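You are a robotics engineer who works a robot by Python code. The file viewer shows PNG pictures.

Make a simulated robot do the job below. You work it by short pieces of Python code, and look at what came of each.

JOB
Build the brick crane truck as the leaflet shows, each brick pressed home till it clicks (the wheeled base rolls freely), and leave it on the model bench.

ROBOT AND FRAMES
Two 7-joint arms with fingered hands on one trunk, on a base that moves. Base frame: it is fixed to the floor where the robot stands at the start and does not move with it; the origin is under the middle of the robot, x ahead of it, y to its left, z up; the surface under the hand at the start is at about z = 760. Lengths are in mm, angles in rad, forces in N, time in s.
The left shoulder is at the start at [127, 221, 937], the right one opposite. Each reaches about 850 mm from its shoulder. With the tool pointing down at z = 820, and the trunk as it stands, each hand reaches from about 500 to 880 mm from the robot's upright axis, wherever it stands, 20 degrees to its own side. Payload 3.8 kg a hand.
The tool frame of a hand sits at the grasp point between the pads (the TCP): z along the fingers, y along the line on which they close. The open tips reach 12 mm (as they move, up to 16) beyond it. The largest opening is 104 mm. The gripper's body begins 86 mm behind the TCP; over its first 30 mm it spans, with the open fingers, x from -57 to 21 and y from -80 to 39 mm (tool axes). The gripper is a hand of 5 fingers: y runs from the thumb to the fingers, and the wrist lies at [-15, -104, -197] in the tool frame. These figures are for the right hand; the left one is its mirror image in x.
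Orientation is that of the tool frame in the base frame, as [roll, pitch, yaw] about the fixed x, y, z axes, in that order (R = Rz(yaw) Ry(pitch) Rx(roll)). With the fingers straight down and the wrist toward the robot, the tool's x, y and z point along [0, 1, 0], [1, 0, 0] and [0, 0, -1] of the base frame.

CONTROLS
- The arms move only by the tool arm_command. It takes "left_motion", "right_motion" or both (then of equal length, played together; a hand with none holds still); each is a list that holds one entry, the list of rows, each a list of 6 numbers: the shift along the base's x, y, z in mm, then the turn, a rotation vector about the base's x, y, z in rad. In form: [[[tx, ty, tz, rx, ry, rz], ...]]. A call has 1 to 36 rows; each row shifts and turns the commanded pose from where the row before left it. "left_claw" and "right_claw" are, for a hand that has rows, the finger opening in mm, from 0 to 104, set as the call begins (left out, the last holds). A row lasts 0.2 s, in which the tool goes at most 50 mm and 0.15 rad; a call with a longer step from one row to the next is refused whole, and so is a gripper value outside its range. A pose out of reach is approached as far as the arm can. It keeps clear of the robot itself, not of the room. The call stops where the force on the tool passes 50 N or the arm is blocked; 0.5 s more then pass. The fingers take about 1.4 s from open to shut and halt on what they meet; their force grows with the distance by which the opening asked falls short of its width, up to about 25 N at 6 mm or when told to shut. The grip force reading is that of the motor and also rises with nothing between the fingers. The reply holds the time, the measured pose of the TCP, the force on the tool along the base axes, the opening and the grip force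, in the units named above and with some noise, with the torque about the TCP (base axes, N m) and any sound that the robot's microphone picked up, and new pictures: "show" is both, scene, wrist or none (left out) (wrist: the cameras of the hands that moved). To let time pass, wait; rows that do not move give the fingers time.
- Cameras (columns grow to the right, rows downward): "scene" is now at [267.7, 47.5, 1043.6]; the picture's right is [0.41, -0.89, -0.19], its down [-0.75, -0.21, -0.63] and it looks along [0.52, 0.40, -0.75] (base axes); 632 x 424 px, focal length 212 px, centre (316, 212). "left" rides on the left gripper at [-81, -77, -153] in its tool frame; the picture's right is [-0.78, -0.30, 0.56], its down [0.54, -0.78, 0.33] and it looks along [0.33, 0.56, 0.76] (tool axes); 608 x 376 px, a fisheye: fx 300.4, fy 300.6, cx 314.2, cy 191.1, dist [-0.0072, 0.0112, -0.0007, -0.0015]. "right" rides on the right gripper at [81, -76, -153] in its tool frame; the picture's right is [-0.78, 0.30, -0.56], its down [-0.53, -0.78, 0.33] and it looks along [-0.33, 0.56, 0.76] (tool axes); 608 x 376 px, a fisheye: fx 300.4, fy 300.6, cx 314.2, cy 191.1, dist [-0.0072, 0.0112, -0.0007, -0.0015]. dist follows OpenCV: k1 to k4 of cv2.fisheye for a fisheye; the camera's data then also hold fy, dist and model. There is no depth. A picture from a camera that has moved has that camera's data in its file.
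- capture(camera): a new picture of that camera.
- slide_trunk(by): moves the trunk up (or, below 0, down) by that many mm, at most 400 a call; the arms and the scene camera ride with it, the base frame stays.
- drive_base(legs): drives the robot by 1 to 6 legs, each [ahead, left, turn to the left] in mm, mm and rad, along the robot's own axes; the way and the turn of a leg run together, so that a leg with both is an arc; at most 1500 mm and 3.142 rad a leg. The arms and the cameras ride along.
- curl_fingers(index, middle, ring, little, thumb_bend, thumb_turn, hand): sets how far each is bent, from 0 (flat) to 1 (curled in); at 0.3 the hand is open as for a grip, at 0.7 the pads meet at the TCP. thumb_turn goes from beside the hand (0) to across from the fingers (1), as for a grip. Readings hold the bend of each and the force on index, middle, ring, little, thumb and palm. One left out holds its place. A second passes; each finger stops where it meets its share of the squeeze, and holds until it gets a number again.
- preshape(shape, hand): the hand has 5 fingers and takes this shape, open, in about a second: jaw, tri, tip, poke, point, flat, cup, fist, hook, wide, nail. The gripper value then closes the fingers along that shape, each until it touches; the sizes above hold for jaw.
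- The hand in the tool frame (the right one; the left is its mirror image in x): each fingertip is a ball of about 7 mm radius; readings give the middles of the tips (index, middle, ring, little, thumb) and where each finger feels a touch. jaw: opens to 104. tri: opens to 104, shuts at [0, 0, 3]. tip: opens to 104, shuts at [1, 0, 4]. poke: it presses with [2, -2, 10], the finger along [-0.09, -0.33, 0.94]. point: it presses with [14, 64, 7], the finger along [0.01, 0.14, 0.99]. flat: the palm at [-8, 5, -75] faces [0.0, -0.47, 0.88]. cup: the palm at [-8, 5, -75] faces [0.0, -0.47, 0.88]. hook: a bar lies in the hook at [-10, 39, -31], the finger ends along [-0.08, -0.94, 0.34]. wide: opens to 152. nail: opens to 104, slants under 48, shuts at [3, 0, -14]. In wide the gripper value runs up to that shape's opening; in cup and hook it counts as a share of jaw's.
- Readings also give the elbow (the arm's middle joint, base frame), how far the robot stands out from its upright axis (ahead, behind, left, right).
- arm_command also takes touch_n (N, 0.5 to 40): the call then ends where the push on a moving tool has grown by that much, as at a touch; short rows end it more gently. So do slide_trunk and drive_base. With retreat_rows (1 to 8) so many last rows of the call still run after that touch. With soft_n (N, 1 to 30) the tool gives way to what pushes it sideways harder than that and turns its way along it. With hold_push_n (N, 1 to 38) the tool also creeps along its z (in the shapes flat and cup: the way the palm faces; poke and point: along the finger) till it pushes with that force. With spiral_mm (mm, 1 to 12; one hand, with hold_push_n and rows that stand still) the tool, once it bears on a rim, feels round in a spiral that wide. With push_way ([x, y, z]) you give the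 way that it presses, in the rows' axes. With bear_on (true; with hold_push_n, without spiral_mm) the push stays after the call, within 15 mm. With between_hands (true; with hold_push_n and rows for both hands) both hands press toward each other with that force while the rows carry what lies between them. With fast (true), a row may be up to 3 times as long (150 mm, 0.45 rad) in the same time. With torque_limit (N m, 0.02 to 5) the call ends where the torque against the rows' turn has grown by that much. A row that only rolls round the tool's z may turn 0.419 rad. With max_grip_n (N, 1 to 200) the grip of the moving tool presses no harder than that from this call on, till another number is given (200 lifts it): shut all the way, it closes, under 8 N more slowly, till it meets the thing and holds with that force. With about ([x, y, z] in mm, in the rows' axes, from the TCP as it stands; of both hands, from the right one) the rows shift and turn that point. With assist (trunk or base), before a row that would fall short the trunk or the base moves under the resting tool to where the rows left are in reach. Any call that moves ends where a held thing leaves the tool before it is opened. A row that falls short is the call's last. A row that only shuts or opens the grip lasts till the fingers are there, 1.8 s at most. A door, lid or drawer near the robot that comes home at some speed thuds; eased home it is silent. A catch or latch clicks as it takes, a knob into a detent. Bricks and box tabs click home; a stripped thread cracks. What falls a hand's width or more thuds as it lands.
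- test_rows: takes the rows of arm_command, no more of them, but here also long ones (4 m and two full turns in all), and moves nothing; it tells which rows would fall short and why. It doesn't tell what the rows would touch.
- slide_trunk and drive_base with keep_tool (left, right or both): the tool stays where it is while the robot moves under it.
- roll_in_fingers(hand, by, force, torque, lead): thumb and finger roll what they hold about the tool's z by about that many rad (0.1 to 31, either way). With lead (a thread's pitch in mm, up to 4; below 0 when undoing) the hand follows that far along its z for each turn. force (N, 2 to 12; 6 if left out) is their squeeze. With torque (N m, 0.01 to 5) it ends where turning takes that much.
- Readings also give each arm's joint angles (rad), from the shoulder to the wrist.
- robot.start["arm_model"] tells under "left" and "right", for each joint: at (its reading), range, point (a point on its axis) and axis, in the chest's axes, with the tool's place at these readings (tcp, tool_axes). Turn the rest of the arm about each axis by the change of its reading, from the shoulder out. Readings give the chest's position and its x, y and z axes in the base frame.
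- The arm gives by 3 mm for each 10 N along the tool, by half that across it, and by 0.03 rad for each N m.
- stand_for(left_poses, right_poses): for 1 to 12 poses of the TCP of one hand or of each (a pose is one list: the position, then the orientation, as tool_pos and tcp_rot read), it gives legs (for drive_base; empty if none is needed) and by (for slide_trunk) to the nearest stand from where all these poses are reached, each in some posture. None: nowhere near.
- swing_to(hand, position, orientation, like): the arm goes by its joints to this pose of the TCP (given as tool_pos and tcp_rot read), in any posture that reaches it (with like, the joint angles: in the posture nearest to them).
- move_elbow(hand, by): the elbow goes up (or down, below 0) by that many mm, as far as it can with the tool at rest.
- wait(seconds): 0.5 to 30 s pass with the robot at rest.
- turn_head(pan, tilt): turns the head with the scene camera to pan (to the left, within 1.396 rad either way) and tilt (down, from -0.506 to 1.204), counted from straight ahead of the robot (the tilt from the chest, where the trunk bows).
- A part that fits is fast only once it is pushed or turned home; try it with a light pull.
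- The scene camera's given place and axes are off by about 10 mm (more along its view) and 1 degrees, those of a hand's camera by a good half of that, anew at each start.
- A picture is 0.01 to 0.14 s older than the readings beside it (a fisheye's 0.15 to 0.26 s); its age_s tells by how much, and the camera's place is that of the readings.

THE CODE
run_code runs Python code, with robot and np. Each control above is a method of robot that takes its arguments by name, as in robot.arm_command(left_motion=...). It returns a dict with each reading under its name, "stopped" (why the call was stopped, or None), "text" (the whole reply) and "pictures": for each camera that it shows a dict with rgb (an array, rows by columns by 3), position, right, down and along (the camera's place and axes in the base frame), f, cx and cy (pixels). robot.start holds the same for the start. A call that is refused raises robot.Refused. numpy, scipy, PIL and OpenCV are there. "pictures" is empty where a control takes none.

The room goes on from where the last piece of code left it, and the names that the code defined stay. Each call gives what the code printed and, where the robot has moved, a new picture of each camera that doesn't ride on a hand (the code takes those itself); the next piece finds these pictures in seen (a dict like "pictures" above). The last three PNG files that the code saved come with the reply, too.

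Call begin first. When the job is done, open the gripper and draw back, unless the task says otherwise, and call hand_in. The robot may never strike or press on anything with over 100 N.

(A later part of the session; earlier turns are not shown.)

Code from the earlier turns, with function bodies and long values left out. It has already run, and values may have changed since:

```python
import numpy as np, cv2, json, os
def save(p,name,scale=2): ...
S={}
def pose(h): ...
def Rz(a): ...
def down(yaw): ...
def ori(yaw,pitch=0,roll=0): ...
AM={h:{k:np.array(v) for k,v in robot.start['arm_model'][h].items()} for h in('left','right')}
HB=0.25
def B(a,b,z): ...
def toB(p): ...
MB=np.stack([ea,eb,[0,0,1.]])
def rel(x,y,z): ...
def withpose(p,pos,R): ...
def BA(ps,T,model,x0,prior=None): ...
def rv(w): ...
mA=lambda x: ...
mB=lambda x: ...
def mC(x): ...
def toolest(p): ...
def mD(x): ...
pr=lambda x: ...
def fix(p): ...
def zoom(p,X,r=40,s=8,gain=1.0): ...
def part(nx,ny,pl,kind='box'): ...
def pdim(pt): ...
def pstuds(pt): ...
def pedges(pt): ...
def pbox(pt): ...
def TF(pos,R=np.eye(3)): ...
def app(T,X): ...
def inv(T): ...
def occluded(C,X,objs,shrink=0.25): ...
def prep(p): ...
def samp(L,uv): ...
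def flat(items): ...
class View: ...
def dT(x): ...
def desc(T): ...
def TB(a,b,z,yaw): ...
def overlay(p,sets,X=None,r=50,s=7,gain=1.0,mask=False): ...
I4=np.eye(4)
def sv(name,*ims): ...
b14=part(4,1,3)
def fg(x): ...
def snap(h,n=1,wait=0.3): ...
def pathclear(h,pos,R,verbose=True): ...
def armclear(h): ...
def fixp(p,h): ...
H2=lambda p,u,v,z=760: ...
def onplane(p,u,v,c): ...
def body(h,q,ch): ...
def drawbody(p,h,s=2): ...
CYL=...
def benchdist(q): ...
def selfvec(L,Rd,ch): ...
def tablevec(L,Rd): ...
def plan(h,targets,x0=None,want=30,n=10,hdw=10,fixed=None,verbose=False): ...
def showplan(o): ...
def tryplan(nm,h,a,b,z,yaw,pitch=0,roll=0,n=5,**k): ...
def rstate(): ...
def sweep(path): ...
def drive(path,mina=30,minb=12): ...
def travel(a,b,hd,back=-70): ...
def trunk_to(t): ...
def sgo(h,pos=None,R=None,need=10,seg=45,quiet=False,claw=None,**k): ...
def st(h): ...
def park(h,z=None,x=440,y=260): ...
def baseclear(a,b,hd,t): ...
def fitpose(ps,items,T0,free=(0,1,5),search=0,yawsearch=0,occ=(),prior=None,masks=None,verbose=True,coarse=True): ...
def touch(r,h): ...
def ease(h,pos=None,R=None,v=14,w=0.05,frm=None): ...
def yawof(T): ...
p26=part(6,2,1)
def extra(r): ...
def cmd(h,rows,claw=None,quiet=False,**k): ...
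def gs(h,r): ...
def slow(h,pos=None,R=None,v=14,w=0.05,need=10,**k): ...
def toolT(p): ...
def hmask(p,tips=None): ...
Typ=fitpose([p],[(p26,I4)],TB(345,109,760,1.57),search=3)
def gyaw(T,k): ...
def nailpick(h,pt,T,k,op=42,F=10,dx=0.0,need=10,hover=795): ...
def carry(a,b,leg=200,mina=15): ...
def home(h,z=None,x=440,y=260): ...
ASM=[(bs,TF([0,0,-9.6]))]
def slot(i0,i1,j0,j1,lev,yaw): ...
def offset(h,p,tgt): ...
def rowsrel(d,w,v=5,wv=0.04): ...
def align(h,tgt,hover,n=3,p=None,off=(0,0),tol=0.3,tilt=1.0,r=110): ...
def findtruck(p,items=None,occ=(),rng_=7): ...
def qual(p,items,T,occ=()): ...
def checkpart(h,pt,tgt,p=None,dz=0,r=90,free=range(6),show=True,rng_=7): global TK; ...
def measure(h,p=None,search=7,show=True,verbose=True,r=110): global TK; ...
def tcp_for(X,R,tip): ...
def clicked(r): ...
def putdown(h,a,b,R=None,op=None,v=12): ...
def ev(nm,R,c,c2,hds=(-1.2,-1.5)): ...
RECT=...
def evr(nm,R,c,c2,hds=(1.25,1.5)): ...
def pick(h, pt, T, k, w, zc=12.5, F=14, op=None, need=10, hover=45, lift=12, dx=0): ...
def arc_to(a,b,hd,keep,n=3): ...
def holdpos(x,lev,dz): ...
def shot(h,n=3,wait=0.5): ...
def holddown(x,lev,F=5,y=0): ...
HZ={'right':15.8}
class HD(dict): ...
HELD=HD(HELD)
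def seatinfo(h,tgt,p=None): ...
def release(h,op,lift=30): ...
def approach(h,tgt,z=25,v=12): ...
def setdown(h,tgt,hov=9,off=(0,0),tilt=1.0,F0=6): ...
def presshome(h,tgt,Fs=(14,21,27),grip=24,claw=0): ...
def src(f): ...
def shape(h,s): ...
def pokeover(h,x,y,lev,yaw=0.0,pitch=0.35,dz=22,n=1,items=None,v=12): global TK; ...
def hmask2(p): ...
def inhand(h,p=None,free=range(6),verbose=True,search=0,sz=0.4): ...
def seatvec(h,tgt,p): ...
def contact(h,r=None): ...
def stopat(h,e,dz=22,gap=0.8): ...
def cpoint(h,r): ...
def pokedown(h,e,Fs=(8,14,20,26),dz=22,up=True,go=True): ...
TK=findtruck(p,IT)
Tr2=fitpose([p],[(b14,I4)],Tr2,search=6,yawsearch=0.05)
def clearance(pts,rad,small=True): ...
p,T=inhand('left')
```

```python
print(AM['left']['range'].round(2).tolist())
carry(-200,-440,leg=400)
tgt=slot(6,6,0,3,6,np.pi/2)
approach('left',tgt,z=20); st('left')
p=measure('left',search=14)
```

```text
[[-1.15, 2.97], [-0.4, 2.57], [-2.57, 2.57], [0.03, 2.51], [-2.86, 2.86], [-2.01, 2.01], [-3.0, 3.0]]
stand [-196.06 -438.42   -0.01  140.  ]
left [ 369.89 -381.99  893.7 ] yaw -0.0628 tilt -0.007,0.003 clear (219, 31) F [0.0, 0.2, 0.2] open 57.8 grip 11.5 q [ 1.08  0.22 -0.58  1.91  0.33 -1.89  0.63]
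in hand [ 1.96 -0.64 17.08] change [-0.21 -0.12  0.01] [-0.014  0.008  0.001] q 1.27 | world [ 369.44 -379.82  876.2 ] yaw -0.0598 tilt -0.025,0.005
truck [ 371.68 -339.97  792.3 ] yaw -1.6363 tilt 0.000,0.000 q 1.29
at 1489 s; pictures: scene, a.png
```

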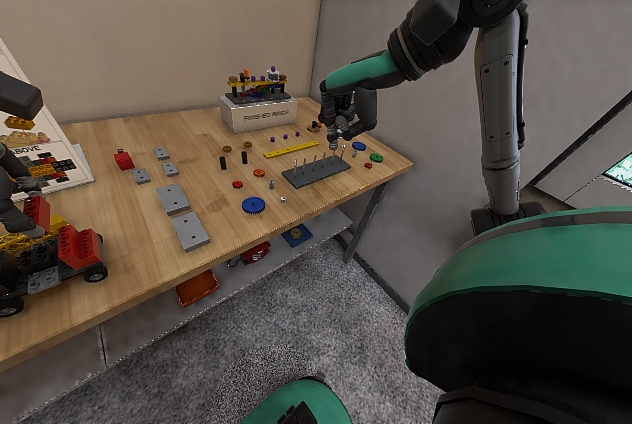

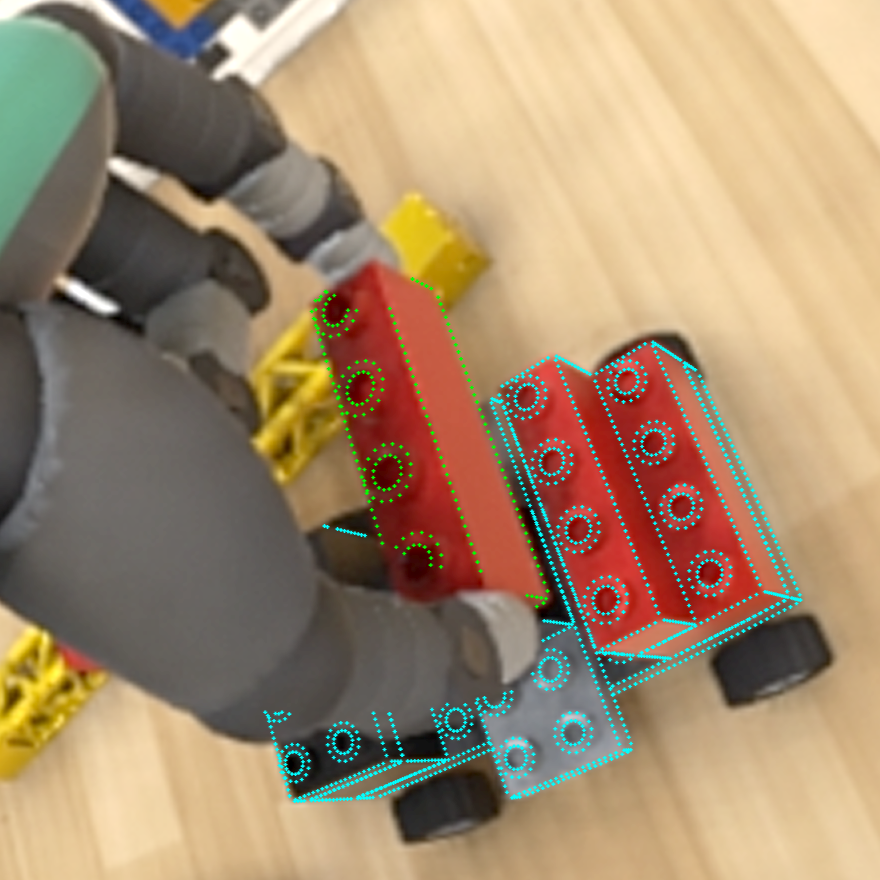

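```python
setdown('left',tgt,F0=5); p=measure('left',verbose=False); seatvec('left',tgt,p)
```

```text
in hand [ 1.93 -0.61 17.08] change [ 0.04 -0.03 -0.  ] [-0.002 -0.005 -0.003] q 1.26 | world [ 369.41 -379.78  876.14] yaw -0.0624 tilt -0.027,0.001
truck [ 371.59 -339.93  792.29] yaw -1.6367 tilt 0.000,0.000 q 1.28
  err [ -0.46  -0.06 -36.44] [ 0.027 -0.003 -0.004] truck [ 371.59 -339.93  792.29] yaw -1.6367 ti inhand [ 1.93 -0.61 17.08]
  err [-0.38  0.55 -0.56] [ 0.006 -0.009  0.003] truck [ 372.37 -339.89  792.22] yaw -1.6351 ti inhand [ 1.83 -0.74 17.08]
  err [-0.02 -0.84  0.33] [-0.008 -0.003  0.002] truck [ 371.59 -339.89  792.01] yaw -1.6355 ti inhand [ 1.96 -0.74 17.09]
  err [-0.02 -0.84 -2.17] [-0.008 -0.003  0.002] truck [ 371.59 -339.89  792.01] yaw -1.6355 ti inhand [ 1.96 -0.74 17.09]
  err [-0.14 -0.69 -0.15] [-0.001  0.009  0.006] truck [ 371.81 -339.67  791.97] yaw -1.6365 ti inhand [ 1.9  -0.7  17.09]
t1497.3 [ 369.8 -382.1  849.5] F[-0.5,-0.1,1.3] M[0.03,0.02,-0.01] open 57.8 ff[11.3,0.0,11.6] touch [[-0.8,31.6,4.1],-,[0.6,-32.5,2.9]] TOUCHSTOP
t1498.5 [ 370.4 -382.1  849.4] F[-0.28,-0.02,3.47] M[0.02,0.04,0.02] open 57.8 ff[11.5,0.1,11.6] touch [[-0.3,31.7,3.9],-,[0.4,-32.2,2.8]] 
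  seat: height 3.15 cross 0.10 along sight -1.79 rot [-0.072  0.013  0.005] truck [ 372.46 -339.35  792.33] yaw -1.6338 
  d (to target) bench [-0.83 -0.86 -1.8 ] sight [ 0.46  0.44 -0.77] rot [-0.074  0.016  0.007]
   if proud 0: lateral needed [-1.9  -1.88] depth err 2.33
   if proud 3.6: lateral needed [0.26 0.16] depth err -2.34
   if proud 4.4: lateral needed [0.74 0.61] depth err -3.38
at 1500 s; pictures: scene, a.png
```

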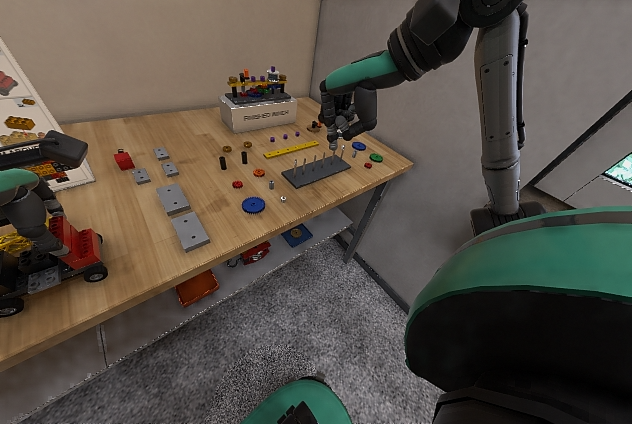

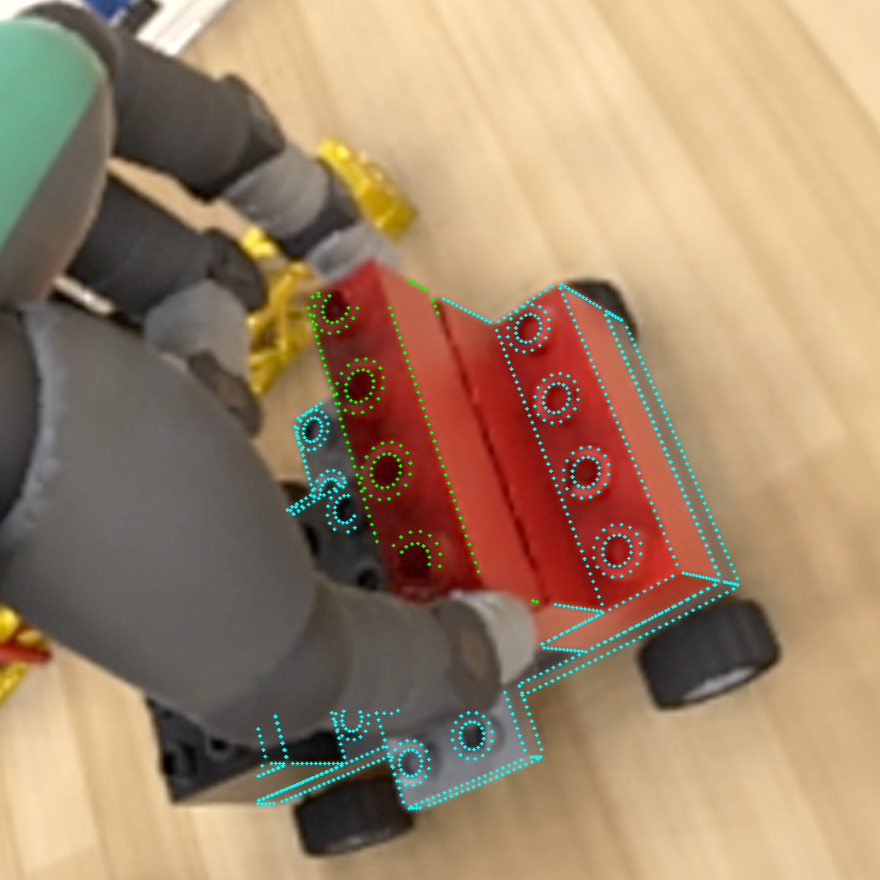

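```python
release('left',74,lift=45)
shape('left','poke')
IT=ASM+[(b14,tgt@TF([0,0,3]))]
e=pokeover('left',40,0,9.5,yaw=-0.25,items=IT,n=1); st('left')
p,T=checkpart('left',b14,tgt,dz=3)
```

```text
tip err [3.3 0.5 0.8] [ 371.38 -339.33  791.65] yaw -1.6328  1.18
left [ 364.41 -377.18  876.3 ] yaw -0.2433 tilt -0.004,-0.348 clear (230, 31) F [-1.4, -0.3, 0.6] open 0.0 grip 0.0 q [ 0.8   0.42 -0.57  2.19  0.24 -1.47  0.56]
height only 2.06 q 0.95 | free [0.53 0.5  2.57] [ 0.078 -0.007  0.003] q 1.53 | truck [ 371.47 -339.28  791.6 ] yaw -1.6328  q 1.22
at 1511 s; pictures: scene, a.png
```

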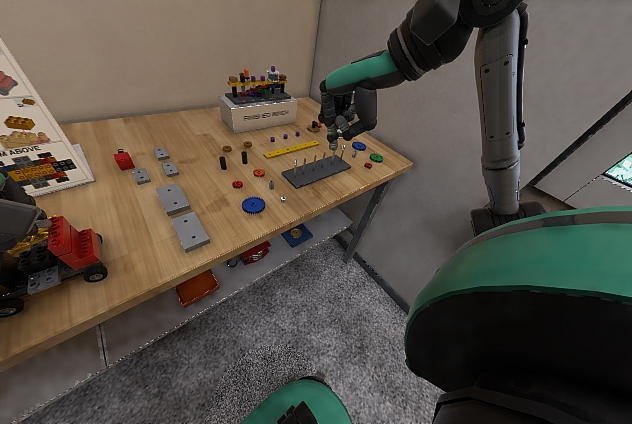

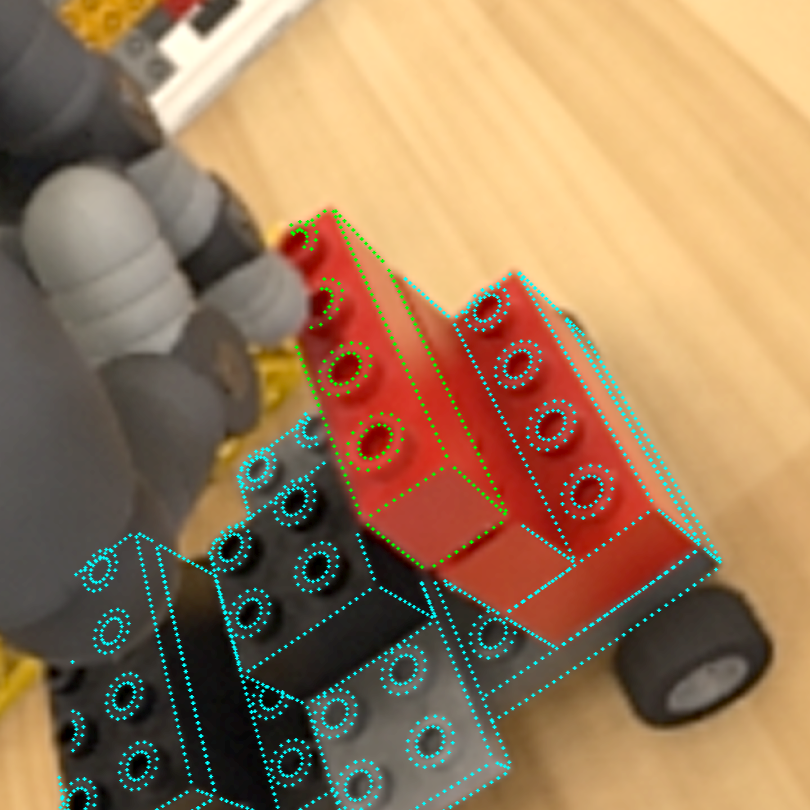

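```python
print(pokedown('left',e+B(-1,0,0),Fs=(5,10,15,20)))
p,T=checkpart('left',b14,tgt)
```

```text
F [0.49, 0.2, 3.49] tip [39.5 -0.9 70. ] contact [39.8 -0.7 64.1] other F [0.1, 0.05, -0.05]
    F [0.42, 0.03, 7.78] tip [39.4 -1.  69.2] contact [38.3 -2.1 64.4] other F [0.18, 0.16, 0.04]
    F [1.17, 0.17, 13.52] tip [39.8 -0.9 68.9] contact [39.4 -1.3 64.3] other F [0.14, -0.24, 0.18]
    F [1.45, 0.19, 18.63] tip [40.2 -0.4 67.6] contact [40.2 -1.4 64.3] other F [-0.04, -0.02, 0.0]
['heard: click']
False
height only -0.17 q 1.53 | free [-0.49 -0.07  0.3 ] [ 0.005  0.002 -0.003] q 1.53 | truck [ 371.69 -340.52  792.15] yaw -1.6329  q 1.23
at 1525 s; pictures: scene, a.png
```

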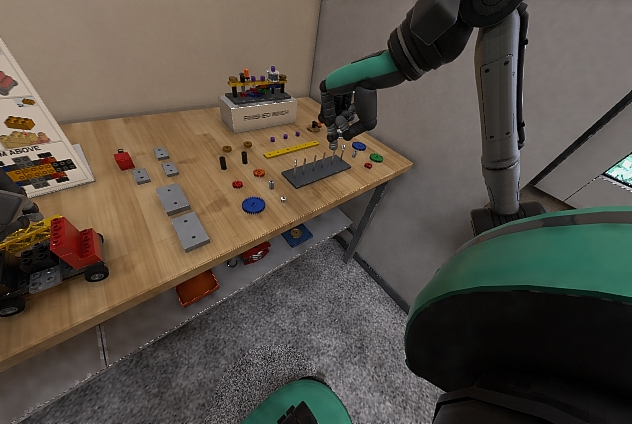

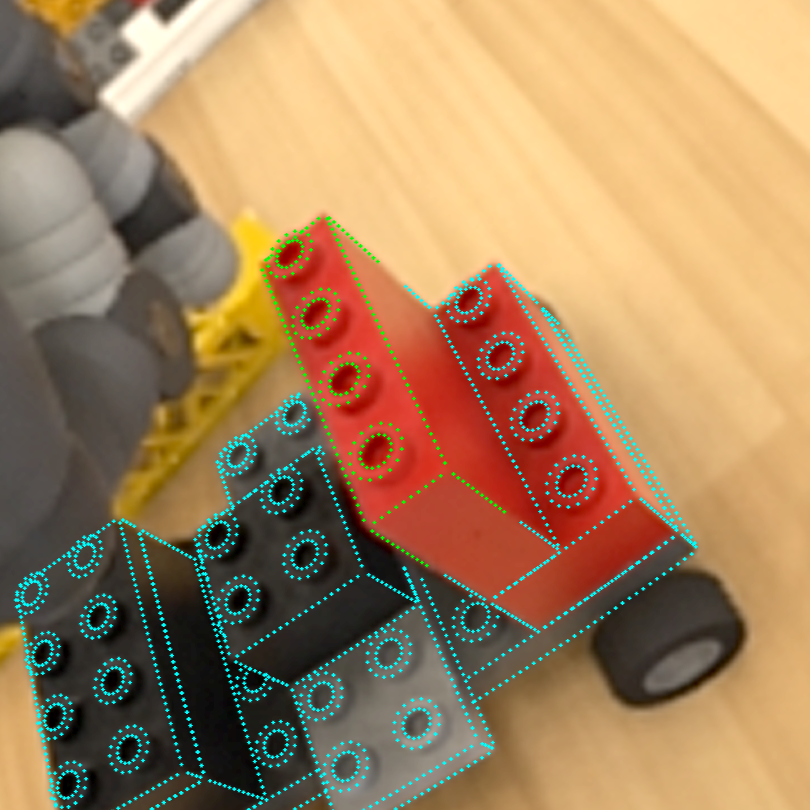

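```python
ASM.append((b14,tgt))
slow('left',B(355,-370,905),down(HB+0.0),v=14); shape('left','nail'); cmd('left',[[0]*6]*3,claw=42,quiet=True)
carry(-205,40,leg=500); st('left'); st('right')
slow('left',B(346,108,830),v=14)
p=shot('left'); Typ=fitpose([p],[(p26,I4)],Typ,search=6,yawsearch=0.05)
HZ.pop('left',None)
Th=nailpick('left',p26,Typ,-1,dx=0.5); st('left')
```

```text
stand [-207.96   36.38   -0.01  139.  ]
left [345.87 103.96 904.9 ] yaw -0.0018 tilt 0.002,-0.004 clear (126, 32) F [-0.1, 0.1, 0.2] open 42.4 grip 0.0 q [ 1.06  0.22 -0.56  1.98  0.29 -1.97  0.66]
right [ 192.61 -292.55  989.3 ] yaw 0.2942 tilt 0.008,-0.002 clear (428, 33) F [0.1, -0.4, 0.0] open 0.1 grip 0.0 q [ 0.43  1.09  0.58  2.32  1.46 -1.82  0.27]
fit [346.02 108.6  760.  ] yaw 1.5717 tilt 0.000,0.000 q [1.55] n [538]
fit [346.67 108.34 760.  ] yaw 1.5727 tilt 0.000,0.000 q [1.51] n [513]
fit [346.54 108.6  760.  ] yaw 1.5742 tilt 0.000,0.000 q [1.4] n [475]
offset [0.23 0.68 4.47]
t1542.4 [347.2 108.1 753.1] F[0.0,0.46,1.39] M[0.01,-0.1,0.04] open 42.4 ff[3.5,0.0,0.2] touch [[-4.4,24.0,-7.8],-,-] 
t1544.5 [346.  106.9 752.6] F[-0.11,0.21,3.18] M[-0.03,-0.04,0.01] open 26.4 ff[12.5,0.0,11.0] touch [[-0.3,15.6,-8.9],-,[0.3,-16.8,-9.2]] 
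t1546.0 [347.  108.  759.9] F[-0.21,-0.14,-0.02] M[-0.03,-0.01,-0.03] open 26.1 ff[9.4,0.1,9.4] touch [[-0.2,15.3,-9.4],-,[0.7,-15.3,-8.9]] 
in hand [ 0.5  -1.3  -6.49] change [-0.    1.3  -0.01] [ 0.011 -0.05  -0.029] q 1.37 | world [345.85 108.19 766.3 ] yaw 1.5446 tilt 0.012,-0.050
left [346.98 107.91 759.8 ] yaw 0.0052 tilt -0.005,0.002 clear (59, 33) F [0.5, -0.6, 0.9] open 26.1 grip 10.2 q [ 0.76  0.32 -0.64  1.94  0.16 -1.63  0.71]
at 1547 s; pictures: scene, a.png
```

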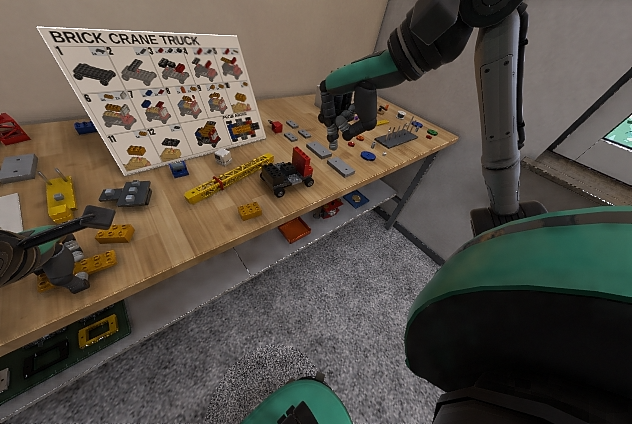

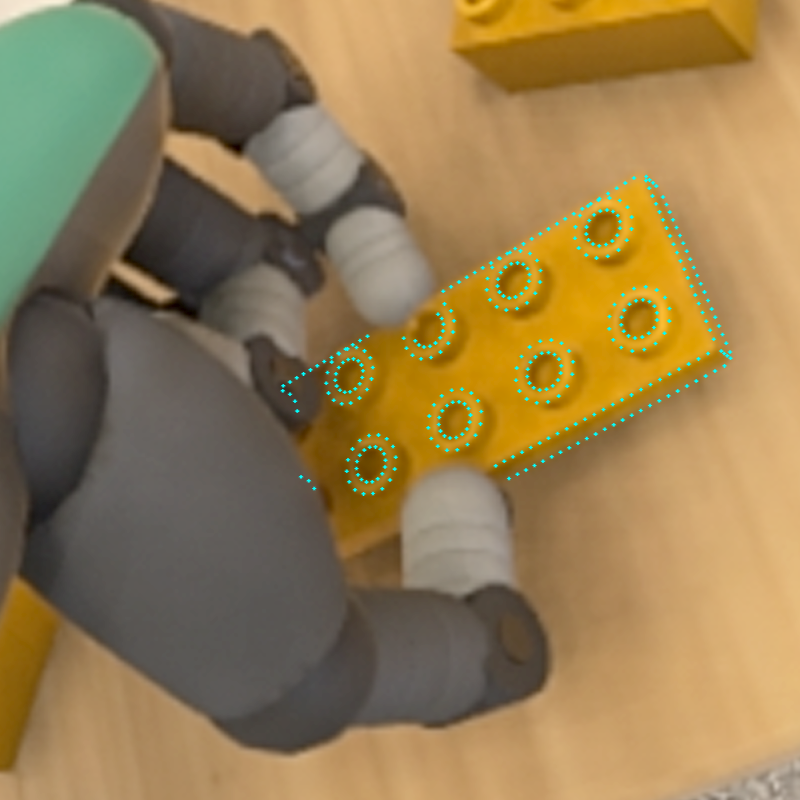

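```python
slow('left',B(368,100,836),down(HB-0.03),v=8); p,T=inhand('left')
carry(-208,-345,leg=400); st('left')
tgt=slot(0,5,1,2,4,0)
p=measure('left',search=14)
```

```text
in hand [ 0.1  -1.9  -6.42] change [-0.42  0.58 -0.05] [-0.013 -0.046  0.028] q 1.43 | world [366.03 100.54 841.4 ] yaw 1.5370 tilt -0.006,-0.103
stand [-206.45 -348.97   -0.    140.  ]
left [ 368.84 -282.64  835.  ] yaw -0.0248 tilt 0.006,0.005 clear (210, 32) F [-0.1, 0.8, -0.8] open 25.8 grip 10.3 q [ 0.95  0.24 -0.6   1.89  0.24 -1.78  0.63]
in hand [-0.11 -1.85 -6.51] change [-0.2  -0.05  0.11] [-0.015  0.007 -0.001] q 1.62 | world [ 367.35 -282.28  841.56] yaw 1.5398 tilt -0.014,-0.098
truck [ 372.12 -340.66  791.82] yaw -1.6340 tilt 0.000,0.000 q 1.38
at 1553 s; pictures: scene, a.png
```

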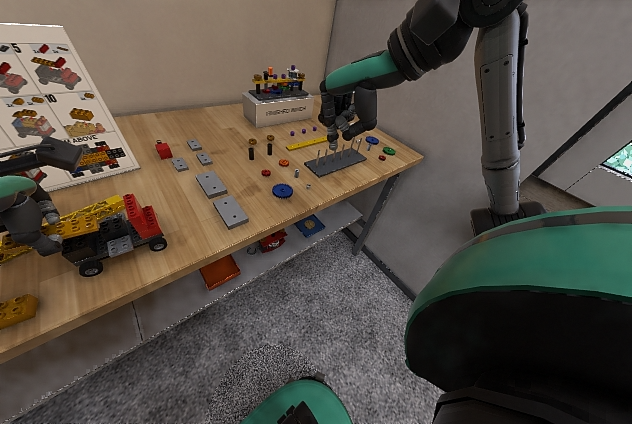

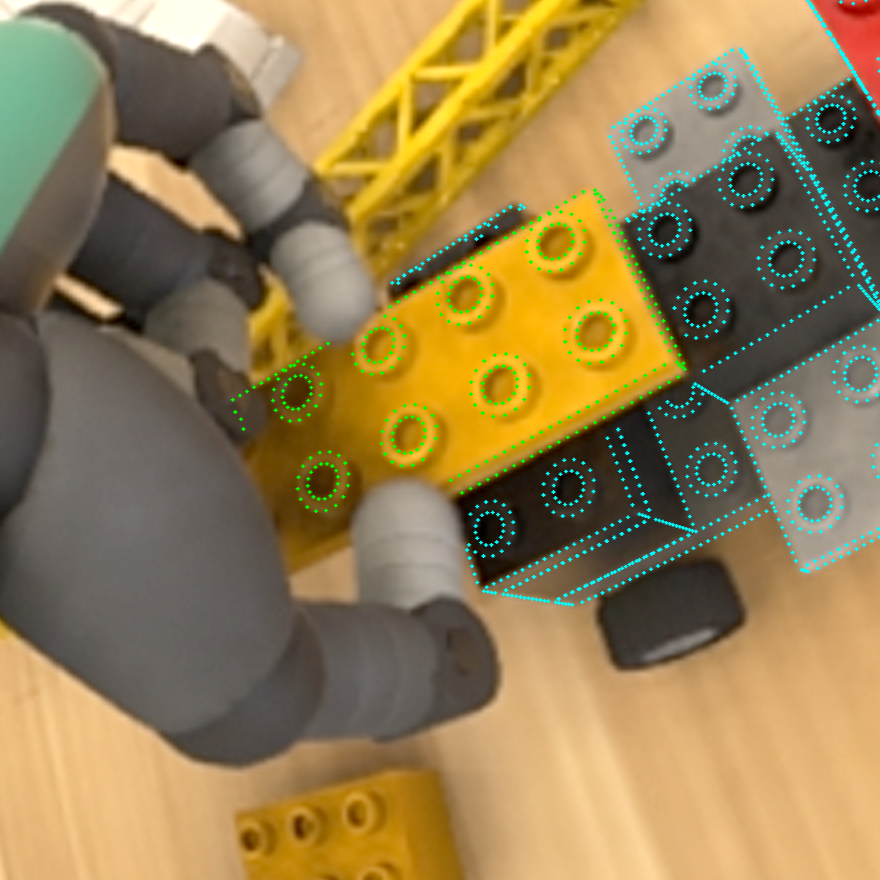

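```python
p,d,w=align('left',tgt,18,n=1,p=p,off=(-12,0),tol=0.5)
p,d,w=align('left',tgt,9,n=2,p=p,off=(-3,0),tol=0.5)
```

```text
err [  6.53 -30.43  -6.13] [-0.098  0.019 -0.032] truck [ 372.12 -340.66  791.82] yaw -1.6340 ti inhand [-0.11 -1.85 -6.51]
  err [ 0.35 -0.6   0.62] [-0.007 -0.01  -0.002] truck [ 371.86 -340.82  791.86] yaw -1.6332 ti inhand [-0.14 -1.93 -6.49]
  err [-0.21 -9.58 -8.38] [-0.007 -0.01  -0.002] truck [ 371.86 -340.82  791.86] yaw -1.6332 ti inhand [-0.14 -1.93 -6.49]
  err [-0.03  0.15 -0.31] [-0.001  0.004  0.012] truck [ 372.21 -340.59  791.95] yaw -1.6320 ti inhand [-0.14 -1.84 -6.48]
  err [-0.37  0.08  0.07] [-0.009  0.005  0.002] truck [ 372.25 -340.17  792.2 ] yaw -1.6318 ti inhand [ 0.02 -1.75 -6.46]
at 1559 s; pictures: scene, a.png
```

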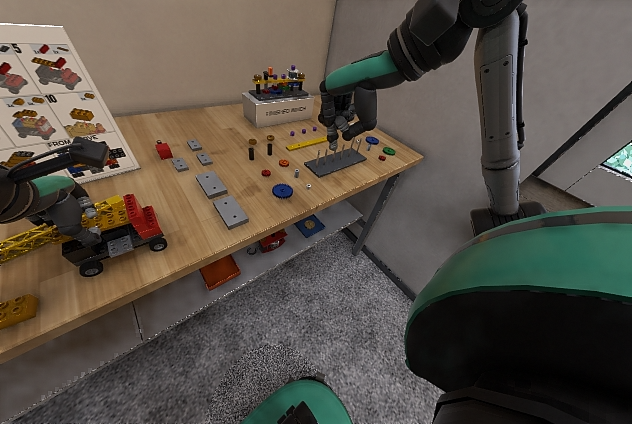

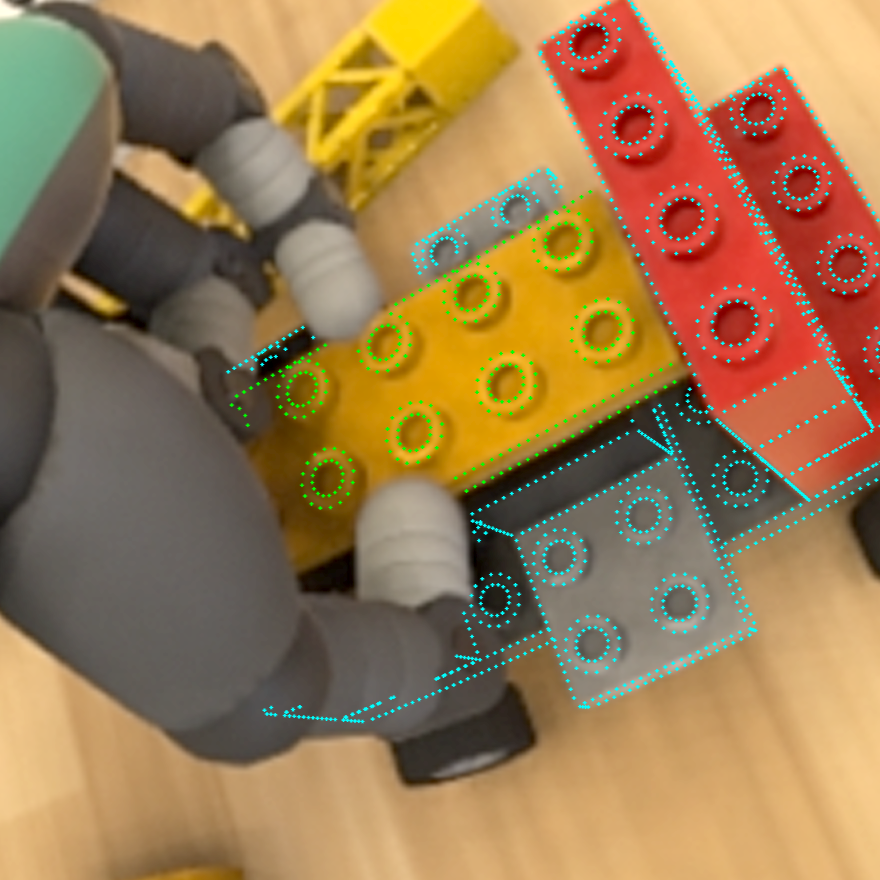

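```python
p,d,w=align('left',tgt,6.5,n=2,p=p,off=(-0.3,0),tol=0.35)
r=cmd('left',[[d[0],d[1],-0.4,0,0,w[2]]]+[[0,0,-0.6,0,0,0]]*9,touch_n=1.5)
r=cmd('left',[[0]*6]*4,hold_push_n=2.5,push_way=[0,0,-1])
p=measure('left'); seatvec('left',tgt,p)
```

```text
err [-0.53 -2.61 -2.43] [-0.009  0.005  0.002] truck [ 372.25 -340.17  792.2 ] yaw -1.6318 ti inhand [ 0.02 -1.75 -6.46]
  err [-0.19  0.29 -0.49] [ 0.002  0.007 -0.007] truck [ 371.18 -339.72  792.32] yaw -1.6325 ti inhand [-0.16 -1.77 -6.49]
t1561.8 [ 374.5 -326.3  815.6] F[-0.1,1.1,0.8] M[0.0,0.06,0.05] open 25.7 ff[9.3,0.0,10.0] touch [[-0.8,15.5,-8.6],-,[-0.3,-17.5,-9.1]] TOUCHSTOP
t1562.8 [ 374.5 -326.5  815.4] F[-0.59,-0.05,1.93] M[-0.03,0.03,0.03] open 25.8 ff[9.8,0.0,10.6] touch [[-0.7,15.1,-9.1],-,[0.4,-17.1,-8.5]] 
in hand [ 0.01 -1.77 -6.48] change [ 0.17  0.01 -0.03] [-0.002  0.014 -0.012] q 1.22 | world [ 373.13 -325.38  821.87] yaw 1.4951 tilt -0.010,0.014
truck [ 372.12 -340.94  792.27] yaw -1.6359 tilt 0.000,0.000 q 1.24
  d (to target) bench [ 0.03  0.4  -4.  ] sight [ 0.47  0.36 -0.8 ] rot [0.014 0.009 0.011]
   if proud 0: lateral needed [-2.33 -1.41] depth err 4.99
   if proud 3.6: lateral needed [-0.2   0.22] depth err 0.5
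   if proud 4.4: lateral needed [0.27 0.58] depth err -0.49
at 1563 s; pictures: scene, a.png
```

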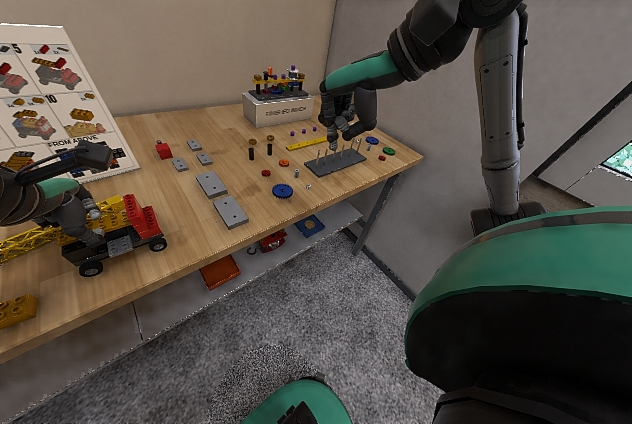

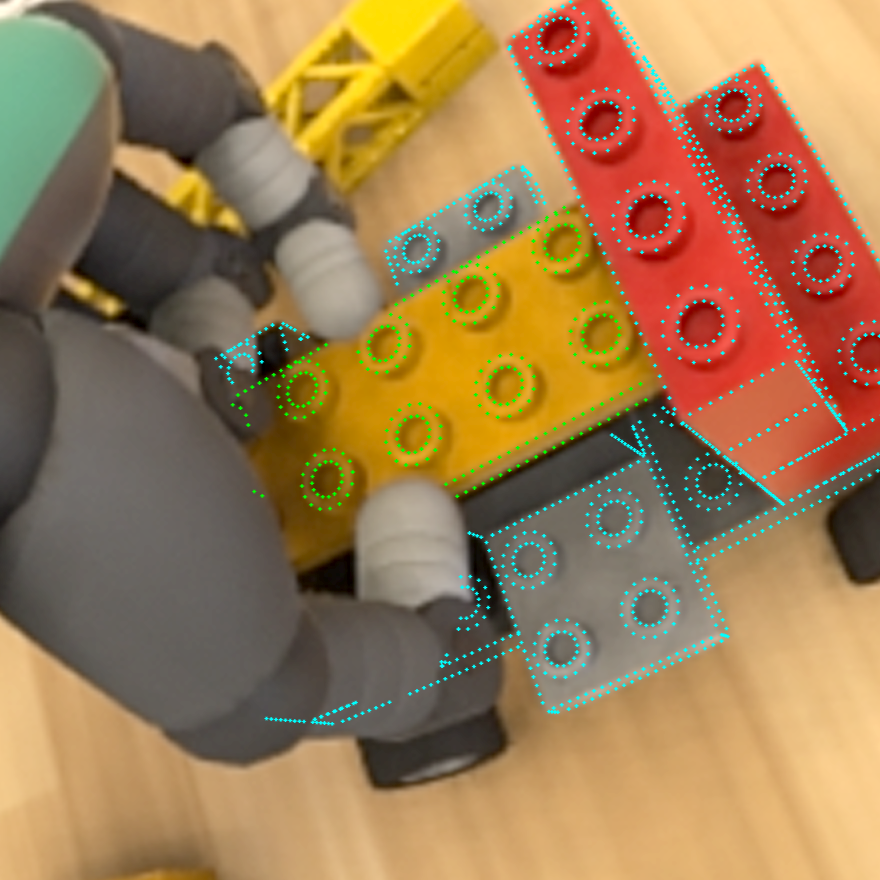

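```python
cmd('left',[[0,0,0.3,0,0,0]]+[[0]*6]*5,claw=36); HELD.pop('left')
cmd('left',[[0,0,1.5,0,0,0]]*2+rowsrel(B(0,10,52.),np.zeros(3),v=6),quiet=True)
shape('left','poke')
IT=ASM+[(p26,tgt@TF([0,0,3.6]))]
e=pokeover('left',-24,0,5.5,yaw=-0.1,items=IT,n=1); st('left')
p,T=checkpart('left',p26,tgt,dz=3.6)
```

```text
t1565.4 [ 375.3 -325.7  815.6] F[-0.2,-0.02,-0.1] M[-0.01,-0.04,0.01] open 35.6 ff[0.0,0.0,0.0] touchNone 
  tip err [5.  1.4 2. ] [ 371.86 -340.85  791.43] yaw -1.6368  1.25
left [ 367.6  -316.18  849.7 ] yaw -0.0976 tilt -0.006,-0.354 clear (241, 32) F [-0.9, -0.8, -1.2] open 0.2 grip 0.0 q [ 0.9   0.39 -0.79  2.09  0.05 -1.5   0.81]
height only 3.53 q 1.11 | free [-0.22 -0.04  3.81] [0.022 0.015 0.014] q 1.13 | truck [ 371.91 -340.99  791.36] yaw -1.6381  q 1.33
at 1574 s; pictures: scene, a.png
```

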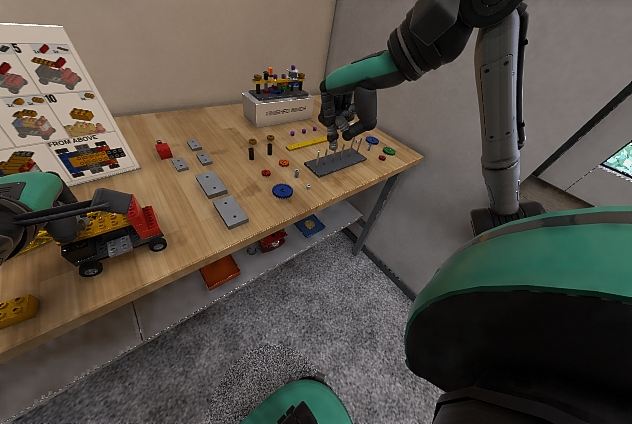

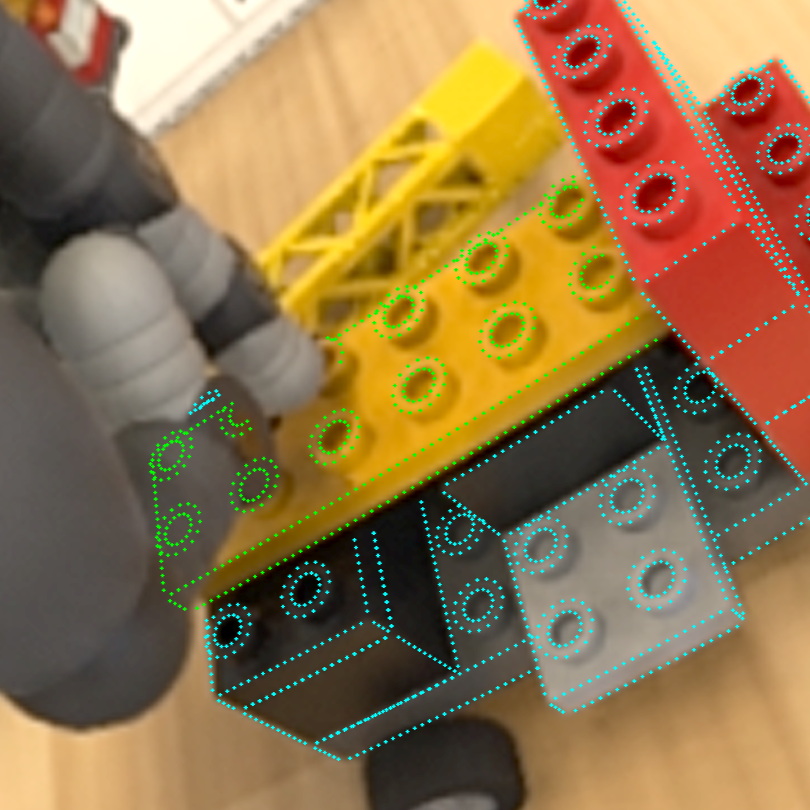

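```python
print(pokedown('left',e+B(-0.7,0,0),Fs=(6,13,20,26,30)))
p,T=checkpart('left',p26,tgt)
```

```text
F [-0.05, 0.03, 4.05] tip [-24.9  -1.7  43.8] contact [-26.   -1.9  39.7] other F [-0.03, -0.09, 0.08]
    F [-0.1, -0.06, 11.1] tip [-25.2  -1.6  43.3] contact [-25.5  -0.3  38.7] other F [-0.09, -0.09, -0.09]
    F [3.26, 0.58, 17.25] tip [-20.8  -3.4  40.8] contact [-19.5  -0.   36.2] other F [-0.19, -0.08, 0.06]
    F [2.52, 0.59, 23.88] tip [-21.9  -7.1  41.3] contact [-19.5  -5.1  35.4] other F [-0.29, 0.11, 0.11]
    F [2.54, 0.23, 29.17] tip [-19.9  -8.3  41.6] contact [-17.7  -6.7  35. ] other F [0.07, -0.15, 0.09]
False
height only 0.49 q 1.09 | free [0.03 0.52 1.6 ] [ 0.135 -0.003 -0.004] q 1.52 | truck [ 368.94 -333.54  791.8 ] yaw -1.5946  q 1.36
at 1588 s; pictures: scene, a.png
```

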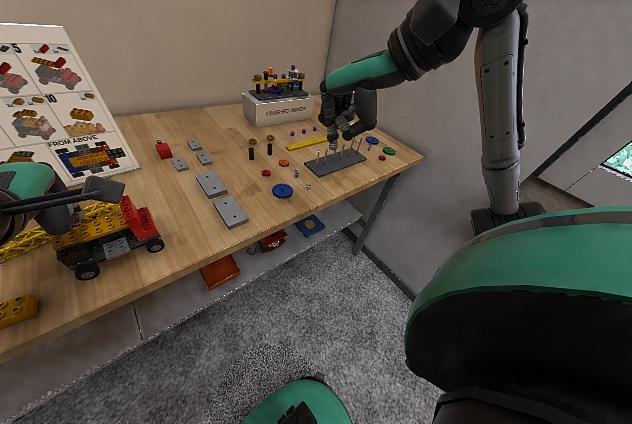

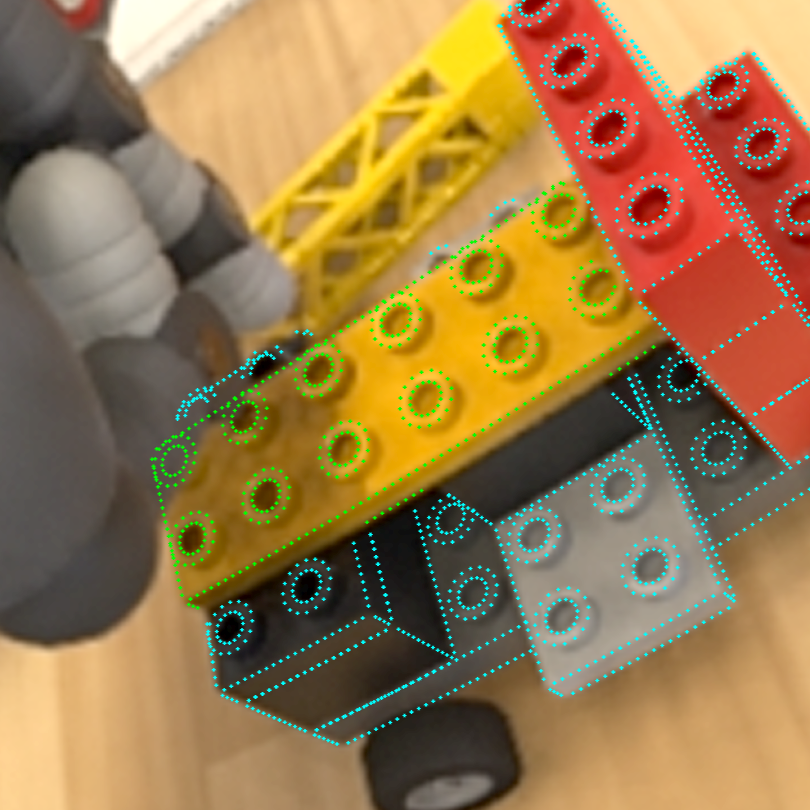

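```python
IT=ASM+[(p26,inv(TK)@T)]
e=pokeover('left',-24,7,5.4,yaw=-0.05,pitch=0.3,items=IT,n=1)
print(S['left_fingertips'][0])
ok=pokedown('left',e,Fs=(5,10,14),up=False); print(ok,S['left_fingertips'][0])
p,T=checkpart('left',p26,tgt,dz=1)
```

```text
tip err [-0.2  0.2  1.1] [ 369.01 -335.14  791.48] yaw -1.5942  1.36
[-1.9, -1.5, 3.8]
    F [0.4, 0.13, 3.6] tip [-22.8   9.   45.2] contact [-23.6  10.1  40.4] other F [0.03, -0.28, 0.06]
    F [-0.91, -0.22, 8.24] tip [-24.    9.8  45.2] contact [-23.4  11.   40.5] other F [0.01, -0.04, -0.03]
    F [0.69, 0.28, 11.8] tip [-24.7  10.4  41.8] contact [-24.6  10.1  36.1] other F [0.03, 0.06, 0.18]
False [-2.2, 2.0, 2.6]
height only 0.81 q 0.84 | free [ 0.59 -0.17  0.4 ] [-0.031 -0.032 -0.023] q 0.88 | truck [ 370.03 -333.72  791.77] yaw -1.5961  q 1.27
at 1598 s; pictures: scene, a.png
```

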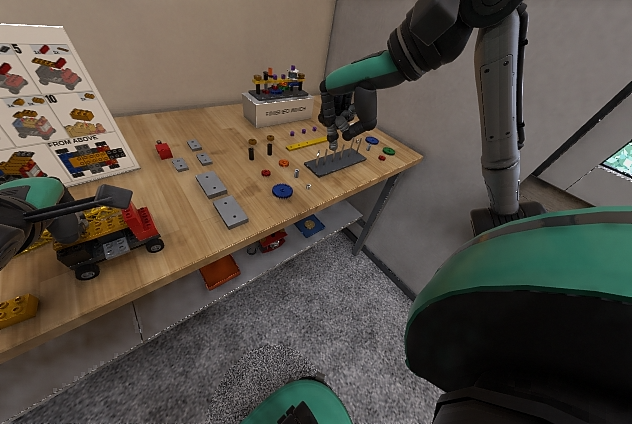

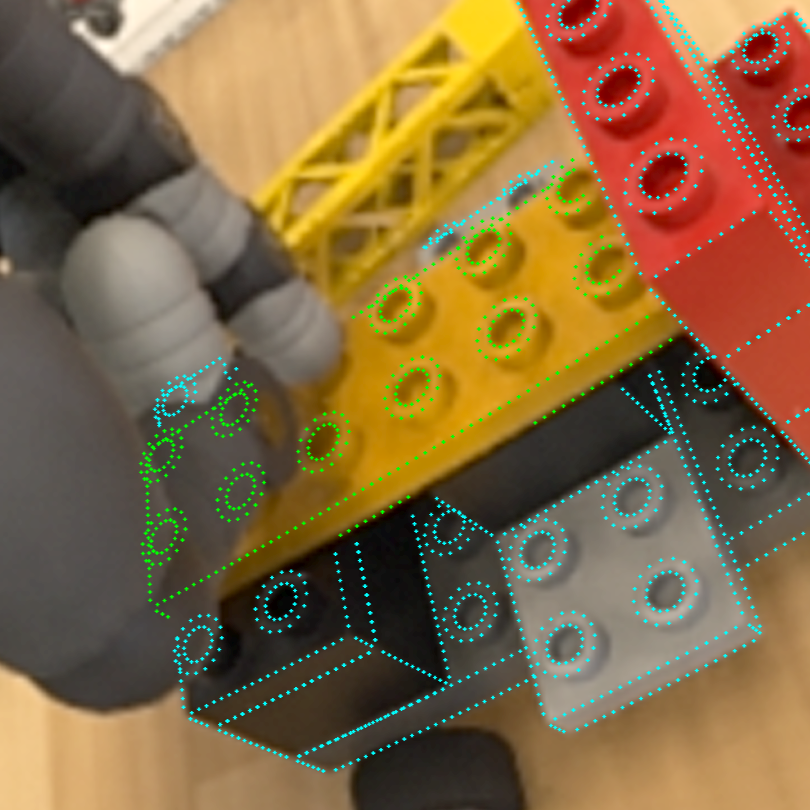

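```python
def liftoff(h,dz=27):
    cmd(h,[[0]*6]*4,hold_push_n=2,push_way=[0,0,-1],quiet=True)
    cmd(h,[[0,0,1.5,0,0,0]]*2+rowsrel(np.array([0,0,float(dz)]),np.zeros(3),v=6),quiet=True)
liftoff('left')
p,T=checkpart('left',p26,tgt,dz=0.5)
IT=ASM+[(p26,inv(TK)@T)]
e=pokeover('left',-24,1.0,5,yaw=-0.05,pitch=0.3,items=IT,n=1)
ok=pokedown('left',e,Fs=(6,14,20,25)); print(ok)
p,T=checkpart('left',p26,tgt,dz=0)
```

```text
height only 14.33 q 0.41 | free [-1.95  0.34 12.45] [ 0.013 -0.037 -0.003] q 0.48 | truck [ 374.13 -345.11  791.58] yaw -1.6768  q 0.51
  tip err [ 0.1 -0.   0.6] [ 373.61 -345.95  791.38] yaw -1.7073  0.45
    F [0.06, 0.06, 0.58] tip [-22.2   3.2  22.7] contact [-20.2  -2.5  25.9] other F [-0.09, 0.02, 0.04]
    F [0.36, 0.05, 12.07] tip [-23.4   0.8  20.3] contact [-20.9  -4.4  28.5] other F [-0.17, -0.01, 0.02]
    F [1.19, 0.42, 18.33] tip [-22.8   3.4  21.9] contact [-21.   -2.   22.6] other F [-0.18, 0.03, -0.05]
['heard: click']
    F [2.2, 0.78, 24.19] tip [-22.2   3.7  23.3] contact [-19.1  -2.9  26.6] other F [-0.07, 0.1, -0.09]
True
height only -0.18 q 0.28 | free [-2.21 -0.75 -6.36] [-0.229 -0.206 -0.064] q 0.53 | truck [ 373.32 -345.79  791.5 ] yaw -1.7220  q 0.4
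at 1618 s; pictures: scene, a.png
```

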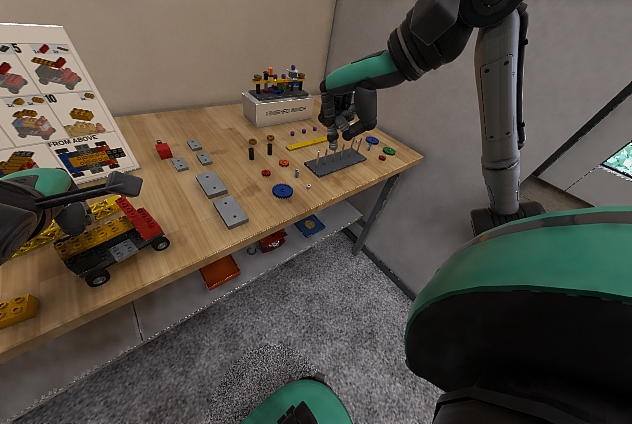

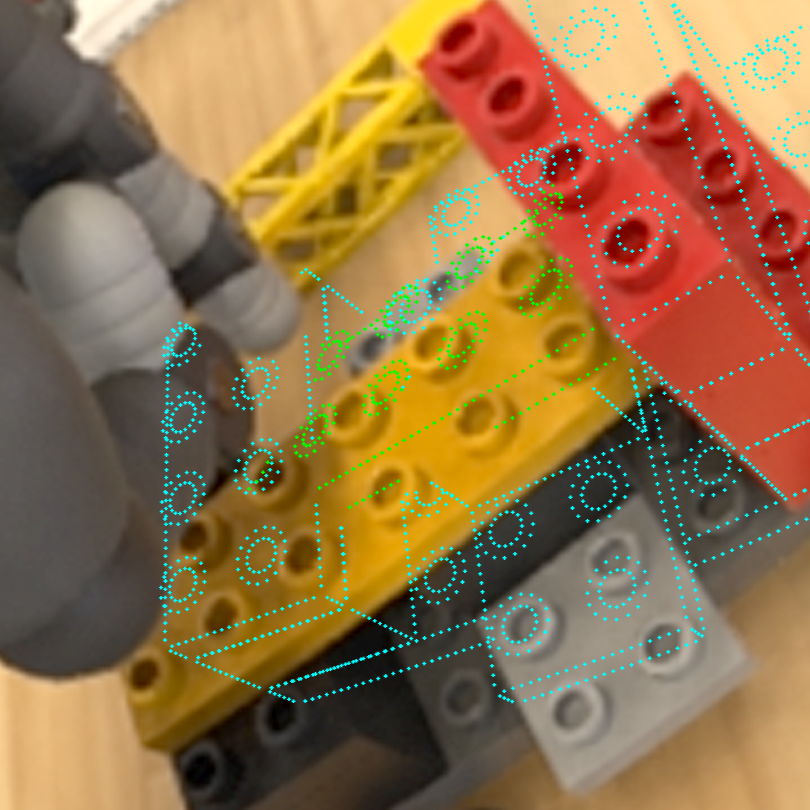

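```python
slow('left',pose('left')[0]+B(-10,25,45),ori(HB-0.05,0.15),v=10)
p=shot('left')
def widefind(p,items=None,rx=24,ry=24,ryaw=0.3,occ=(),T0=None):
    items=items or ASM; T0=(TK if T0 is None else T0).copy(); T0[2,3]=792.2; best=[]
    for yw in np.arange(-ryaw,ryaw+1e-6,0.04):
        v=View(p,items,T0@TF([0,0,0],Rz(yw)),occ); W=max(v.w.sum(),1)
        for x in np.arange(-rx,rx+.1,2):
            for y in np.arange(-ry,ry+.1,2):
                T=T0@TF([x,y,0],Rz(yw)); best.append((v.score(T,1.2)/W,x,y,yw))
    best.sort(reverse=True); out=[]
    for s,x,y,yw in best[:6]:
        T=fitpose([p],items,T0@TF([x,y,0],Rz(yw)),occ=occ,verbose=False); out.append((qual(p,items,T,occ),T))
    out.sort(key=lambda o:-o[0]); print('wide',desc(out[0][1]),[o[0] for o in out]); return out[0][1]
TK=widefind(p,ASM+[(p26,tgt)],T0=TB(362,-335,792.2,-1.55))
p,T=checkpart('left',p26,tgt,p=p,r=130); save(p,'b.png')
```

```text
wide [ 359.18 -335.74  792.2 ] yaw -1.3927 tilt 0.000,0.000 [np.float64(1.4), np.float64(1.4), np.float64(1.4), np.float64(1.4), np.float64(1.4), np.float64(1.4)]
height only -0.08 q 1.56 | free [-0.09  0.42 -0.3 ] [ 0.032 -0.006 -0.002] q 1.58 | truck [ 359.43 -335.62  791.69] yaw -1.3928  q 1.34
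at 1620 s; pictures: scene, a.png, b.png
```

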